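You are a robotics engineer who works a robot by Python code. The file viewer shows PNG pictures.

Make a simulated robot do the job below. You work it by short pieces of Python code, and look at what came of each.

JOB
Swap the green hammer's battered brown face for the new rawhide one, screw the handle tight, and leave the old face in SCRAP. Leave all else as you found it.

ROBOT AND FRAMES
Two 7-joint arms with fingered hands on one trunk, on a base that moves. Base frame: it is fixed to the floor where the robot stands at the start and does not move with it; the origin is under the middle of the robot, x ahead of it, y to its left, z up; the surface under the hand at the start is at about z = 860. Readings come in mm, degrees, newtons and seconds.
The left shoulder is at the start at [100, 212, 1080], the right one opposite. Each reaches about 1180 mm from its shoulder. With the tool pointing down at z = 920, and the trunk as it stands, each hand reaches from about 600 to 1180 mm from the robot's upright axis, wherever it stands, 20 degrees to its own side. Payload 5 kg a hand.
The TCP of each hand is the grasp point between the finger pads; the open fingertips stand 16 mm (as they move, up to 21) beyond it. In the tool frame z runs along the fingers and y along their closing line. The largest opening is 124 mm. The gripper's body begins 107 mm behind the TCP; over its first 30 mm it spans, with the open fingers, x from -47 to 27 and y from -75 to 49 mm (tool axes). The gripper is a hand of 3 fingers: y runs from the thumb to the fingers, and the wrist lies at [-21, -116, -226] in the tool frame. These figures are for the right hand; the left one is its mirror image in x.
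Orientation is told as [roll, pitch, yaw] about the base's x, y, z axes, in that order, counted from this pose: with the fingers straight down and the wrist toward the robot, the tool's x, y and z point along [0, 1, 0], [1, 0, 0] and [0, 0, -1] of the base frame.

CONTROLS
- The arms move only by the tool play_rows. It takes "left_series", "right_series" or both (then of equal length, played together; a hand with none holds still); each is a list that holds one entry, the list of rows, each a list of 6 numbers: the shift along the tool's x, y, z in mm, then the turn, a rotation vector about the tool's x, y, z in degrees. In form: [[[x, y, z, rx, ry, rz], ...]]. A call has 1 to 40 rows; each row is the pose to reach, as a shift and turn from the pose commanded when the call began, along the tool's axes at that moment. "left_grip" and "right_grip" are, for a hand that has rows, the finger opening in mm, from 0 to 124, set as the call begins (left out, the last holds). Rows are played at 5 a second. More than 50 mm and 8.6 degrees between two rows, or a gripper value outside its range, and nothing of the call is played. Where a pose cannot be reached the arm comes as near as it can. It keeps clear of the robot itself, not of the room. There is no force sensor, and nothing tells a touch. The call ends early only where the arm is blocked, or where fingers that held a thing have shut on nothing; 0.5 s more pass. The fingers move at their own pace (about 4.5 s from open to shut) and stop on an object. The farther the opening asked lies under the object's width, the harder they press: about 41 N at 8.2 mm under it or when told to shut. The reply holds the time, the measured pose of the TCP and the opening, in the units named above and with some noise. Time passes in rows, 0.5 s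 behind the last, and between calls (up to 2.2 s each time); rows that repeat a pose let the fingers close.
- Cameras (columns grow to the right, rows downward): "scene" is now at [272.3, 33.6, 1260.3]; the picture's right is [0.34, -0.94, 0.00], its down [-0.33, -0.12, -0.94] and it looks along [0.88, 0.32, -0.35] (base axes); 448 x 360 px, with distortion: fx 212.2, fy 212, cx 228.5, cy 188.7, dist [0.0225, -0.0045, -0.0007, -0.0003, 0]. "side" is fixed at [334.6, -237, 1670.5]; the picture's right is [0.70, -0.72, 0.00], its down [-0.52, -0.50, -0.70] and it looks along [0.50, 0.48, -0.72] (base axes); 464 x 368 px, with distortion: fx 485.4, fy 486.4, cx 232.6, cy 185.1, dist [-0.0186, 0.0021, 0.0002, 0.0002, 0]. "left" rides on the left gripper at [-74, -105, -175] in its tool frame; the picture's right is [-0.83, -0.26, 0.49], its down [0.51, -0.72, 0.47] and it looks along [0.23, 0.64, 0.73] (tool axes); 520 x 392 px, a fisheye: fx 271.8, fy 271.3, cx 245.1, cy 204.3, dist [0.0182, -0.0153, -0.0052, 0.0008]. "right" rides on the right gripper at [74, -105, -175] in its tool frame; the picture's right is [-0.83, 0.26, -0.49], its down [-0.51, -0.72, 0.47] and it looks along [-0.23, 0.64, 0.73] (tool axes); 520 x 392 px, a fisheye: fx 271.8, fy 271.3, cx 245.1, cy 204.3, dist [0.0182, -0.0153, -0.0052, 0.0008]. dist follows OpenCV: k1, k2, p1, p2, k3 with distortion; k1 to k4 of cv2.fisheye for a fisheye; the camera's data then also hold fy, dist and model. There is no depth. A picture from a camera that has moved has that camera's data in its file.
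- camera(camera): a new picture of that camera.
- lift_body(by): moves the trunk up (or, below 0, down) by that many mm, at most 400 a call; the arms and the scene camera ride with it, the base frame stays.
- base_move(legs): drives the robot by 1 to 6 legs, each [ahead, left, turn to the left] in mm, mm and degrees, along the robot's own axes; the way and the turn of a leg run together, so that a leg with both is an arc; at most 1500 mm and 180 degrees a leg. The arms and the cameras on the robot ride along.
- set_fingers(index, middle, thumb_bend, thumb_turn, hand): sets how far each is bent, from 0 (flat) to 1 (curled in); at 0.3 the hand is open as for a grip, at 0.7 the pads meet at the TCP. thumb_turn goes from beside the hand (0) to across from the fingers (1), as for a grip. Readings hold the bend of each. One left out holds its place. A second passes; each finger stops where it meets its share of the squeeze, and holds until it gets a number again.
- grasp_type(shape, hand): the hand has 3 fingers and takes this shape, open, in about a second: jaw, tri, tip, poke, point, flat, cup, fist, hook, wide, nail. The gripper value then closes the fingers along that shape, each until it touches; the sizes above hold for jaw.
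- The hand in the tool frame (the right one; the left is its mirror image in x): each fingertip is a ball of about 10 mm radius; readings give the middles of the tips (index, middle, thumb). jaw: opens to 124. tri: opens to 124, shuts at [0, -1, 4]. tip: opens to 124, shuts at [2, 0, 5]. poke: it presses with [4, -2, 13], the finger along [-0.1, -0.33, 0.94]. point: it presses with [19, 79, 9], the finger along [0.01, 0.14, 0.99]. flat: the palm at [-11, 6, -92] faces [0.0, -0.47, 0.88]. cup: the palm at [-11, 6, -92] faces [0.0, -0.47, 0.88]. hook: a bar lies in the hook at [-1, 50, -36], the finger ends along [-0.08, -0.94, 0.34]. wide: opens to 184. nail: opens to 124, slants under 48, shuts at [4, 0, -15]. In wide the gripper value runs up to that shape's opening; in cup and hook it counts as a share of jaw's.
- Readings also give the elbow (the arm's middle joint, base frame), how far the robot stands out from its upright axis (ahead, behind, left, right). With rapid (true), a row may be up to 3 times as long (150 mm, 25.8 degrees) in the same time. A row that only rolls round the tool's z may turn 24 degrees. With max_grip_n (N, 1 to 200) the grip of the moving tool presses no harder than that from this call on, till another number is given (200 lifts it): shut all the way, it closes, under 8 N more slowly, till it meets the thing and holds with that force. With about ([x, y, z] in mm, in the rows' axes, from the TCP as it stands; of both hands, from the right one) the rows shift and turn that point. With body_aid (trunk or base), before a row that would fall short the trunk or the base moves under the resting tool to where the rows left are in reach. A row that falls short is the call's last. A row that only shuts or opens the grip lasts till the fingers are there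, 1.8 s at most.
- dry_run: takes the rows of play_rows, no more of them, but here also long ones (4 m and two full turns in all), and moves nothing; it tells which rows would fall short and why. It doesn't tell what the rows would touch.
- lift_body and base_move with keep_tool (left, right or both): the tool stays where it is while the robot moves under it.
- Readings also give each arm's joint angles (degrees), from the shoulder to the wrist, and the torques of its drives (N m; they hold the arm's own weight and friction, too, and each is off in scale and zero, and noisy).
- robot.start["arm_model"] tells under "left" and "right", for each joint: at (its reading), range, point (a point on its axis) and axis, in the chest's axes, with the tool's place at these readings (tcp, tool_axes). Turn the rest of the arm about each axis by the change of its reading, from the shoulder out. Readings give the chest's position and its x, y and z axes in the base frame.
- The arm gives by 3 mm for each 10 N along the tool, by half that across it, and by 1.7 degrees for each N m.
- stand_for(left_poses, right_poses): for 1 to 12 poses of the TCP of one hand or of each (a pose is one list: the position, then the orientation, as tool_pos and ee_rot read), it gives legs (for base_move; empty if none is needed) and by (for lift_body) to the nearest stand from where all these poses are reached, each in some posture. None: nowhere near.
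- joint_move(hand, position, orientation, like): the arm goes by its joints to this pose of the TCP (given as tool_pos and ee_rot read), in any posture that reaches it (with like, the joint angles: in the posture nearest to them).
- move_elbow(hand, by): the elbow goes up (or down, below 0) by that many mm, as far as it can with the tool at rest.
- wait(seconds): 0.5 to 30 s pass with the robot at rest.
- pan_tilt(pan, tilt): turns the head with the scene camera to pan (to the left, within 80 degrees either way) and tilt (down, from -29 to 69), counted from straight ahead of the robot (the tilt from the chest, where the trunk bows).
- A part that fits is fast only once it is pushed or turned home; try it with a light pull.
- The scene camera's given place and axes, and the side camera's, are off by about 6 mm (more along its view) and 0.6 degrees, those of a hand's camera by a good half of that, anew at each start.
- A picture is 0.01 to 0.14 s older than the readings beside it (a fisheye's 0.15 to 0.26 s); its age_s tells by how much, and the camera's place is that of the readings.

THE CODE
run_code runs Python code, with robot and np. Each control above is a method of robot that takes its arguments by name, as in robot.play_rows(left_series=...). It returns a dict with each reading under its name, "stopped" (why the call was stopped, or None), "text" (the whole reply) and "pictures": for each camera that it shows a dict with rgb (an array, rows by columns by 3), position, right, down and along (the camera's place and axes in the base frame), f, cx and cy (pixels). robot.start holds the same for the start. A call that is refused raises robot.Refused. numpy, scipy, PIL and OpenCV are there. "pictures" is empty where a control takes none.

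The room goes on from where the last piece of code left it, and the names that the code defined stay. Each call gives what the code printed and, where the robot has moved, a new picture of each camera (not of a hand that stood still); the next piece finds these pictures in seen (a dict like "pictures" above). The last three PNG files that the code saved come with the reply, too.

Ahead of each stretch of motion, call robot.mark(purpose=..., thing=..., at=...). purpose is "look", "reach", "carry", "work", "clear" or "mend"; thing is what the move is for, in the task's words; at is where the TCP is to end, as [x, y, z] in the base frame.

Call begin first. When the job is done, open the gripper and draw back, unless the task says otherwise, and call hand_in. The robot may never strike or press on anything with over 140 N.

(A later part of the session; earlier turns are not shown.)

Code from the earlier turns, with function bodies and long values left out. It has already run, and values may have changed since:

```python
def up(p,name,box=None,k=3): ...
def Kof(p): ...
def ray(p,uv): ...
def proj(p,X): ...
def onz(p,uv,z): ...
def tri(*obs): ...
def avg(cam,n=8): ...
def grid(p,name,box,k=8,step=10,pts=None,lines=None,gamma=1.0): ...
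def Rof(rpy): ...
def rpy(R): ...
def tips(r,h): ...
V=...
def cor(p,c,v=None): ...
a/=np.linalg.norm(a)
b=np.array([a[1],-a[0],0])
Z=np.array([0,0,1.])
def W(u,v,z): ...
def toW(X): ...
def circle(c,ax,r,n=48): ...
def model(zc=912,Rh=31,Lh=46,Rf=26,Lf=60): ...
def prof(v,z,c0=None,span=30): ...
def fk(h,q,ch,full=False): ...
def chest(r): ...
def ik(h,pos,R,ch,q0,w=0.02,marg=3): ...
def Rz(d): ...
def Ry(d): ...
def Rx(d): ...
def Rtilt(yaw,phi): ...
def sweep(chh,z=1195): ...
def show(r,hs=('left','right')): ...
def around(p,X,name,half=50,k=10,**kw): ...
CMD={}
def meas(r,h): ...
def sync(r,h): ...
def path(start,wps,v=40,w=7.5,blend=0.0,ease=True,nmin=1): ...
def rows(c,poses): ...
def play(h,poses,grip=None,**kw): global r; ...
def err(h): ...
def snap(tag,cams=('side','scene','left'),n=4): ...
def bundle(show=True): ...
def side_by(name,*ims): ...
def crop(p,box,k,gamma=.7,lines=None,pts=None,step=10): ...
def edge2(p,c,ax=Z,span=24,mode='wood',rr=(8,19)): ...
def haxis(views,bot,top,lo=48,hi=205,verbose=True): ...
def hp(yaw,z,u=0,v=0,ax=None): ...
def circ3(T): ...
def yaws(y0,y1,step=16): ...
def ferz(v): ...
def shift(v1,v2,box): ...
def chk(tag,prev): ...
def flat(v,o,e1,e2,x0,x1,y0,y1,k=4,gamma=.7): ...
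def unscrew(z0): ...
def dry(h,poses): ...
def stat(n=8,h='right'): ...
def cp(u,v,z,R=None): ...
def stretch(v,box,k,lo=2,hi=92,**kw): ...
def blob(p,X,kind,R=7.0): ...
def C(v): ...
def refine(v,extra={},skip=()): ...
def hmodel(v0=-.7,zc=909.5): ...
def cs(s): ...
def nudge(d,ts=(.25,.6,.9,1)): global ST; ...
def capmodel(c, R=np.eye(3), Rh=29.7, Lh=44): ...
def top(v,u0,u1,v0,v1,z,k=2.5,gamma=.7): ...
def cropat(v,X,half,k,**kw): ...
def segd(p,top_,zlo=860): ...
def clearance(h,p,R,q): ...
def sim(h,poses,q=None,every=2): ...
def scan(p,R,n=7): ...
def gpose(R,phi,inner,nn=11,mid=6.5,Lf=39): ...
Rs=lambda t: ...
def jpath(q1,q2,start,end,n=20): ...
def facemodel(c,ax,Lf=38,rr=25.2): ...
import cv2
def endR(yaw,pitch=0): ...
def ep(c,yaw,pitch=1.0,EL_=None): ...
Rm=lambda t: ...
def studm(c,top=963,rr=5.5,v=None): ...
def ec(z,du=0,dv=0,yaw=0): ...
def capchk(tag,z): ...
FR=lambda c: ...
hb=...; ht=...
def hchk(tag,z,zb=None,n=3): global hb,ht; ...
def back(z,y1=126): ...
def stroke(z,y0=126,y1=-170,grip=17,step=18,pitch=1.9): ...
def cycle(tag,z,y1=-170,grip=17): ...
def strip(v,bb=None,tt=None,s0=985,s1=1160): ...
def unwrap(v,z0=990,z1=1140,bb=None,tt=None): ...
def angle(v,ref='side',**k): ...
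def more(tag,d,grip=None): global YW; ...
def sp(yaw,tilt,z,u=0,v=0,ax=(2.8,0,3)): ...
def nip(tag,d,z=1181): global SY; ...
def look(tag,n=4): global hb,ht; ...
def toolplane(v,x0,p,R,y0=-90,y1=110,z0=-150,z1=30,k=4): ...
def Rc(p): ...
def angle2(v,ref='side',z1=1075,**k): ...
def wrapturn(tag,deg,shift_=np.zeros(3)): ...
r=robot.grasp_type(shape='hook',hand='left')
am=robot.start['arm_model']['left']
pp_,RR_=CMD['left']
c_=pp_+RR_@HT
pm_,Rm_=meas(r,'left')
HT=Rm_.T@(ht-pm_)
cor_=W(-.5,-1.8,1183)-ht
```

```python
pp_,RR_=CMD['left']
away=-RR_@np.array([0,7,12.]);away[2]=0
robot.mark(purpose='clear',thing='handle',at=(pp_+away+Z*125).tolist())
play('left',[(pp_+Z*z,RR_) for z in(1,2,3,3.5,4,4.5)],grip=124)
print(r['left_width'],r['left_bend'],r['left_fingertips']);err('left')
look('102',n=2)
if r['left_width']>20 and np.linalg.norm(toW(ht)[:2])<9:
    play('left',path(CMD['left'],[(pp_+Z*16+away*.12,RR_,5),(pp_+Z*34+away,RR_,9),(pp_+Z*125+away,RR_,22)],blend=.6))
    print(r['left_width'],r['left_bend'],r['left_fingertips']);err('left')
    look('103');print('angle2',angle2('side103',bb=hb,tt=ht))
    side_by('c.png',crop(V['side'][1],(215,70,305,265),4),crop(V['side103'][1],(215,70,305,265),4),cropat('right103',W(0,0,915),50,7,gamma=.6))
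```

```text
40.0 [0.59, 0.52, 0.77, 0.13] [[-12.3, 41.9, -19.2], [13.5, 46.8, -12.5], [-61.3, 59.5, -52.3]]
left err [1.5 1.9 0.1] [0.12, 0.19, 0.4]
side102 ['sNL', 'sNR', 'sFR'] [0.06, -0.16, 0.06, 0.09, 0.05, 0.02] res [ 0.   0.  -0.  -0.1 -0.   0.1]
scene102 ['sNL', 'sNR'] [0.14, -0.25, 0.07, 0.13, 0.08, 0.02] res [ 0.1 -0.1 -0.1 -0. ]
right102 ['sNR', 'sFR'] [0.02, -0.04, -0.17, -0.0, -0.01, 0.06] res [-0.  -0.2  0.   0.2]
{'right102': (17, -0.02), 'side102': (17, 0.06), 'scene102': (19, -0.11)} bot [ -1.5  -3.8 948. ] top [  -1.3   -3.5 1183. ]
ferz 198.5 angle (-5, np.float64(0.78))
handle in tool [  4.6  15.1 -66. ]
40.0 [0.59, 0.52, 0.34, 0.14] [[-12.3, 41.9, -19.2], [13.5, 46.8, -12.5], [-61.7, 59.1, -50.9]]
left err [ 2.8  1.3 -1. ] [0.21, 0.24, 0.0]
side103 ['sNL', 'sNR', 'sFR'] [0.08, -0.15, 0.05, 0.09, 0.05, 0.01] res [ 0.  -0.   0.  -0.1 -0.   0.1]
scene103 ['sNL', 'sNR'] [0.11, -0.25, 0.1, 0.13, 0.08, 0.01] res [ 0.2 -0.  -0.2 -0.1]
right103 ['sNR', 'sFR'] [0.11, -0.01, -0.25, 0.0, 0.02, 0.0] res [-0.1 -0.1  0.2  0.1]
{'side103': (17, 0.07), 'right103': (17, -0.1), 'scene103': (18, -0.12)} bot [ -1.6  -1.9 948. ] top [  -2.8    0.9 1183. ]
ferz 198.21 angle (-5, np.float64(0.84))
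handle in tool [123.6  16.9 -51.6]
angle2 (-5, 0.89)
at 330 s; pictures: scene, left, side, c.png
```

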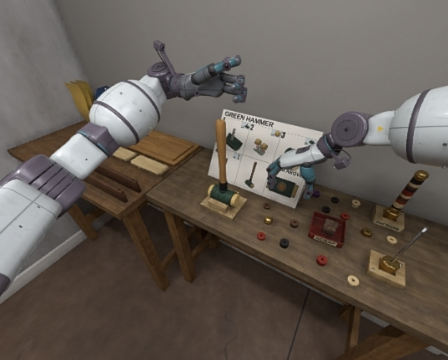

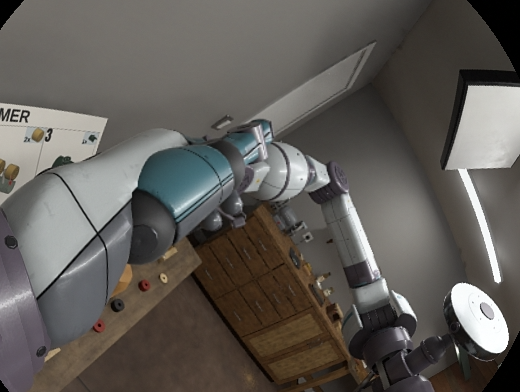

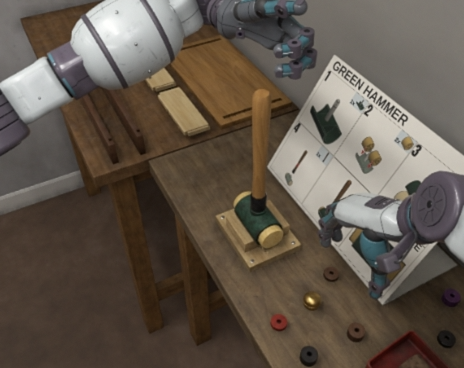

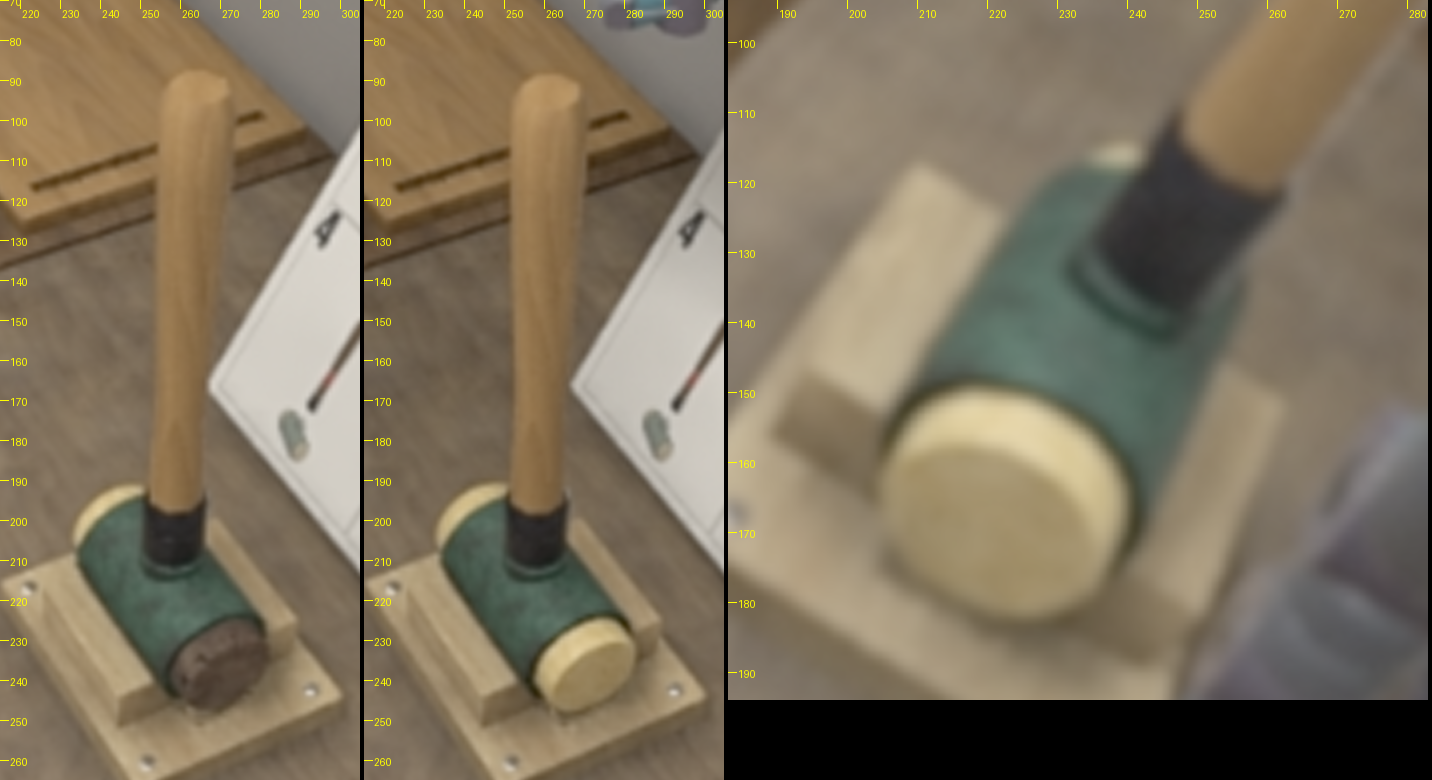

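```python
pl_,Rl_=CMD['left'];pr_,Rr_=CMD['right']
LE=(W(-110,170,1310),Rz(25)@Rl_);REN=(W(-70,-330,1220),Rr_)
PL=path(CMD['left'],[LE],v=35,blend=.8,nmin=12);PR=path(CMD['right'],[REN],v=35,blend=.8,nmin=len(PL))
print(len(PL),len(PR));sim('right',PR,every=4)
if len(PL)==len(PR) and dry('left',PL) and dry('right',PR):
    robot.mark(purpose='clear',thing='green hammer',at=LE[0].tolist())
    r=robot.play_rows(left_series=[rows(CMD['left'],PL)],right_series=[rows(CMD['right'],PR)])
    print(r['stopped']);CMD['left']=PL[-1];CMD['right']=PR[-1];show(r)
    snap('104',('side','scene','right'),n=4)
    hb,ht=haxis(['side104','scene104'],W(0,0,948),W(0,0,1183));print(ferz('side104'),angle('side104'))
    up=lambda v:cv2.resize(V[v][1]['rgb'].astype(np.uint8),None,fx=2,fy=2,interpolation=cv2.INTER_CUBIC)
    side_by('c.png',up('side'),up('side104'))
```

```text
12 12
0 [  34. -231. 1022.] 0.0 [ 120   38 -120   97  -63   35  150] {'rod': 156, 'pat': 232, 'wall': 198, 'bench': 131}
4 [  -5. -268. 1096.] 0.0 [ 125   45 -116  106  -67   40  157] {'rod': 199, 'pat': 286, 'wall': 237, 'bench': 206}
8 [ -55. -316. 1192.] 0.0 [ 132   54 -111  115  -66   49  161] {'rod': 223, 'pat': 345, 'wall': 288, 'bench': 302}
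11 [ -70. -330. 1220.] 0.0 [ 134   56 -109  117  -65   52  163] {'rod': 231, 'pat': 358, 'wall': 303, 'bench': 330}
every row is in reach
left fingertips at the last pose, as now bent (base frame): [[824.0, 363.0, 1322.0], [824.0, 355.0, 1295.0], [855.0, 377.0, 1373.0]]
every row is in reach
right fingertips at the last pose, as now bent (base frame): [[673.0, -61.0, 1214.0], [696.0, -68.0, 1214.0], [645.0, -174.0, 1218.0]]
None
t 333.3 stopped: None base [78.1, 0.8, -0.1] chest [102.0, -0.9, 1339.3]
left [779.4, 371.2, 1309.8] [-87.9, 0.3, -35.2] w 40.0 W [-108.4  171.2 1309.8] 
   q [70.6, 52.0, -28.9, 67.1, 145.1, -90.7, 16.9] 
   tq [41.0, 17.39, 14.83, 9.03, 2.0, 0.77, -0.16] 
   tips [[-12.3, 41.9, -19.2], [13.5, 46.8, -12.5], [-61.7, 59.1, -50.9]] elbow [389.6, 579.8, 1179.6]
right [664.1, -118.2, 1221.5] [-0.1, 0.8, 72.3] w 94.1 W [ -69.1 -330.1 1221.5] 
   q [140.9, 54.2, -117.4, 117.3, -60.1, 48.2, 159.5] 
   tq [33.71, -10.44, 15.45, -6.83, 0.54, -1.28, -0.04] 
   tips [[7.6, 57.2, 5.4], [-16.2, 57.6, 5.2], [0.2, -58.6, 3.5]] elbow [381.0, -582.1, 1493.3]
{'side104': (18, 0.04), 'scene104': (19, -0.07)} bot [  0.8   2.5 948. ] top [  -5.7   -1.1 1183. ]
198.18 (-7, np.float64(0.84))
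at 333 s; pictures: scene, right, left, side, c.png
```

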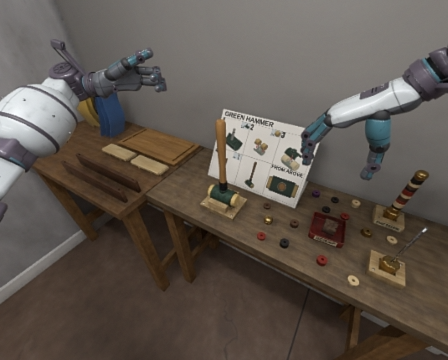

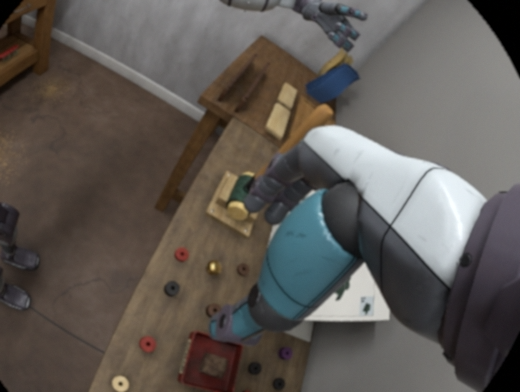

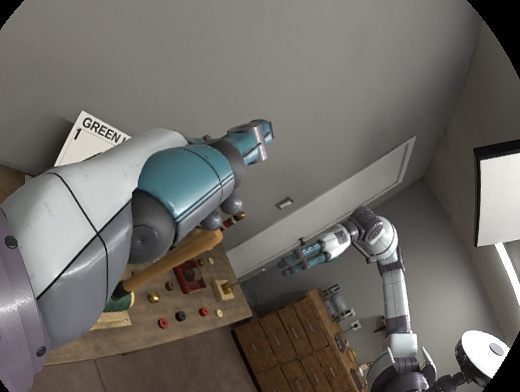

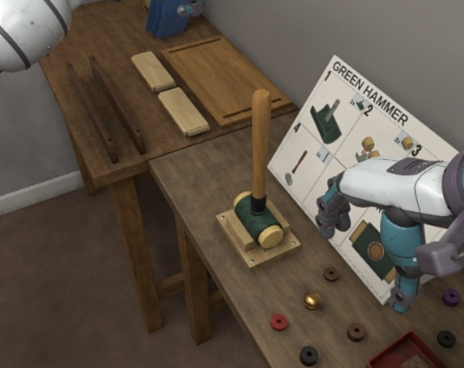

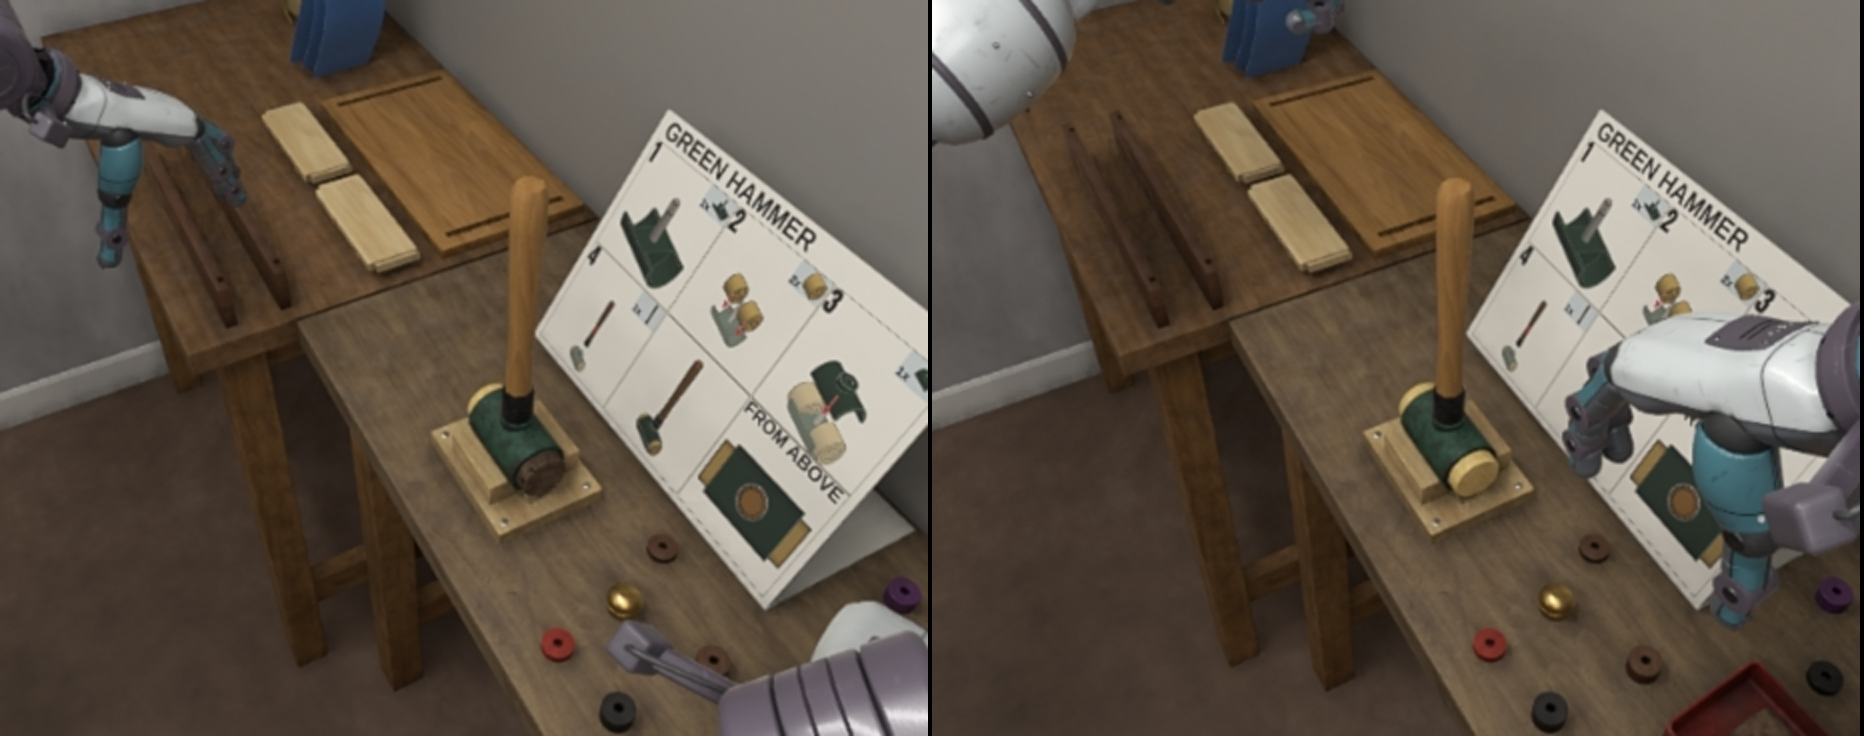

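```python
print([k for k in V if k.startswith('scene')][:6])
e0=[k for k in V if k.startswith('scene')]
ref_='scene4' if 'scene4' in V else e0[0]
side_by('c.png',crop(V[ref_][1],(240,150,448,310),4,gamma=.6),crop(V['scene104'][1],(240,150,448,310),4,gamma=.6))
side_by('d.png',crop(V['right104'][1],(160,315,270,392),7,gamma=.6),crop(V['left84'][1],(350,105,430,175),8,gamma=.6))
```

```text
['scene4', 'scene5', 'scene6', 'scene7', 'scene8', 'scene9']
at 333 s; pictures: c.png, d.png
```

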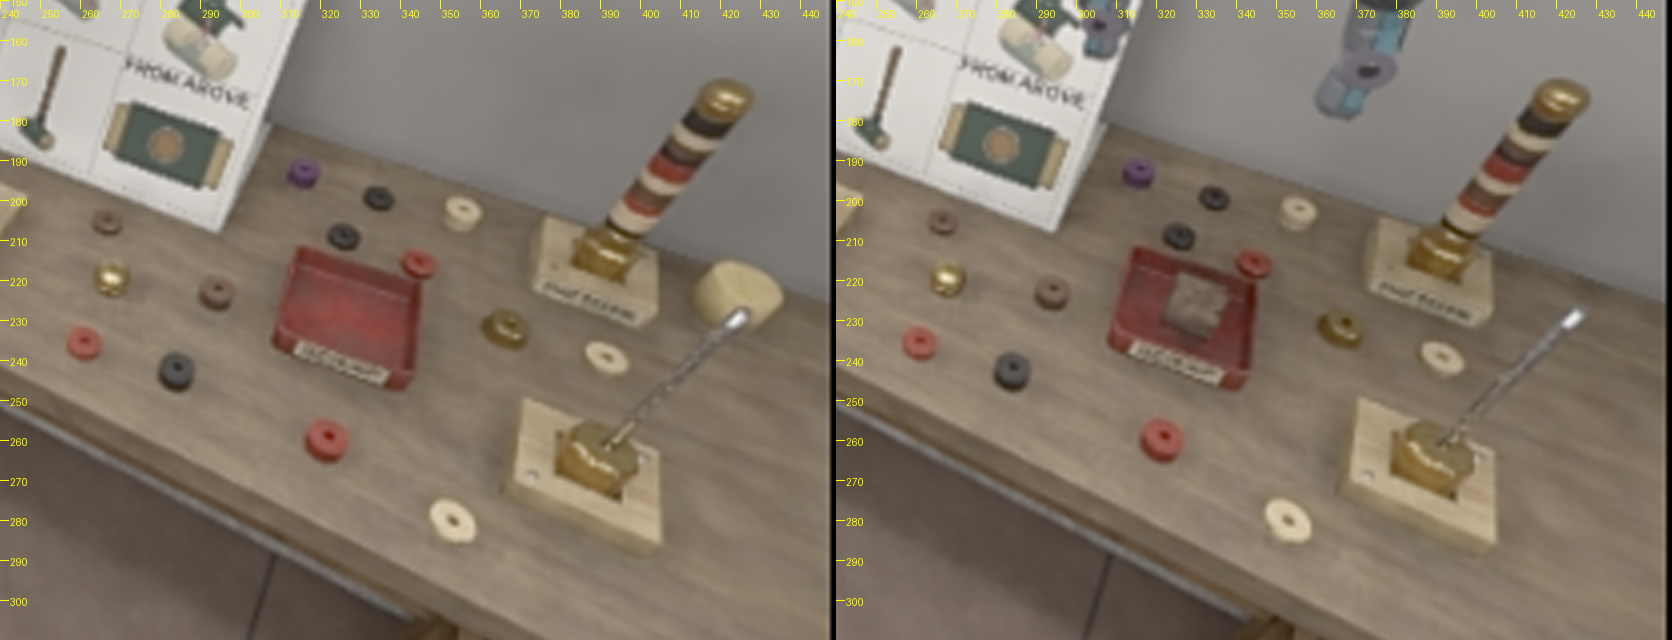

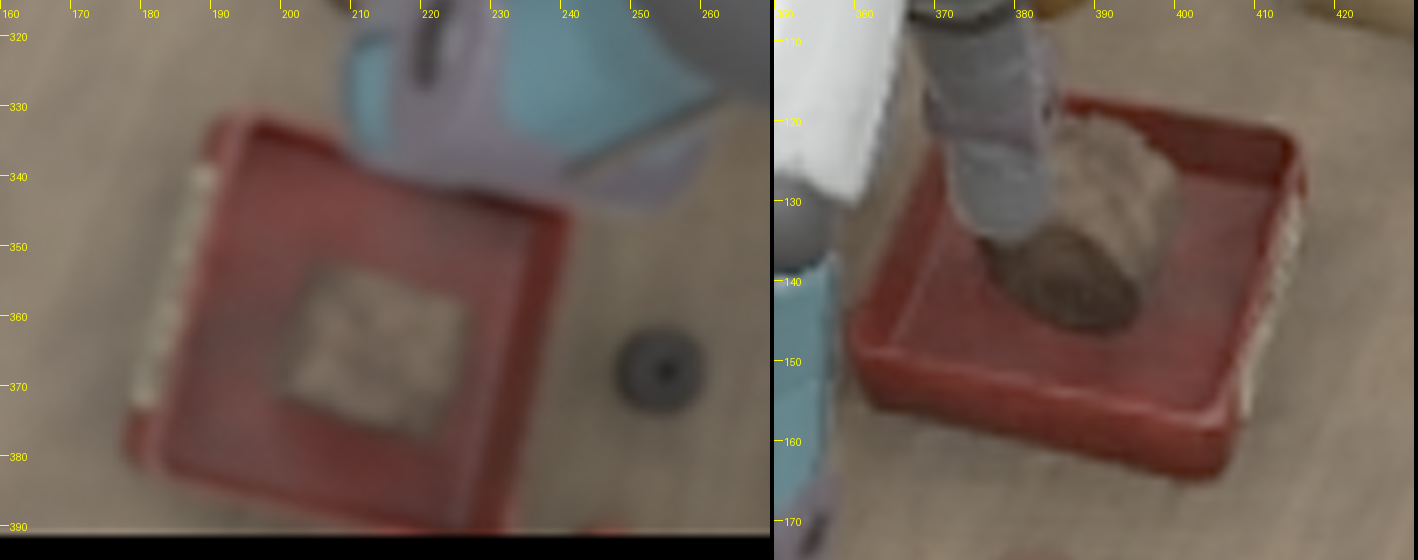

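Request:
hand_in()

```text
Handed in.
```

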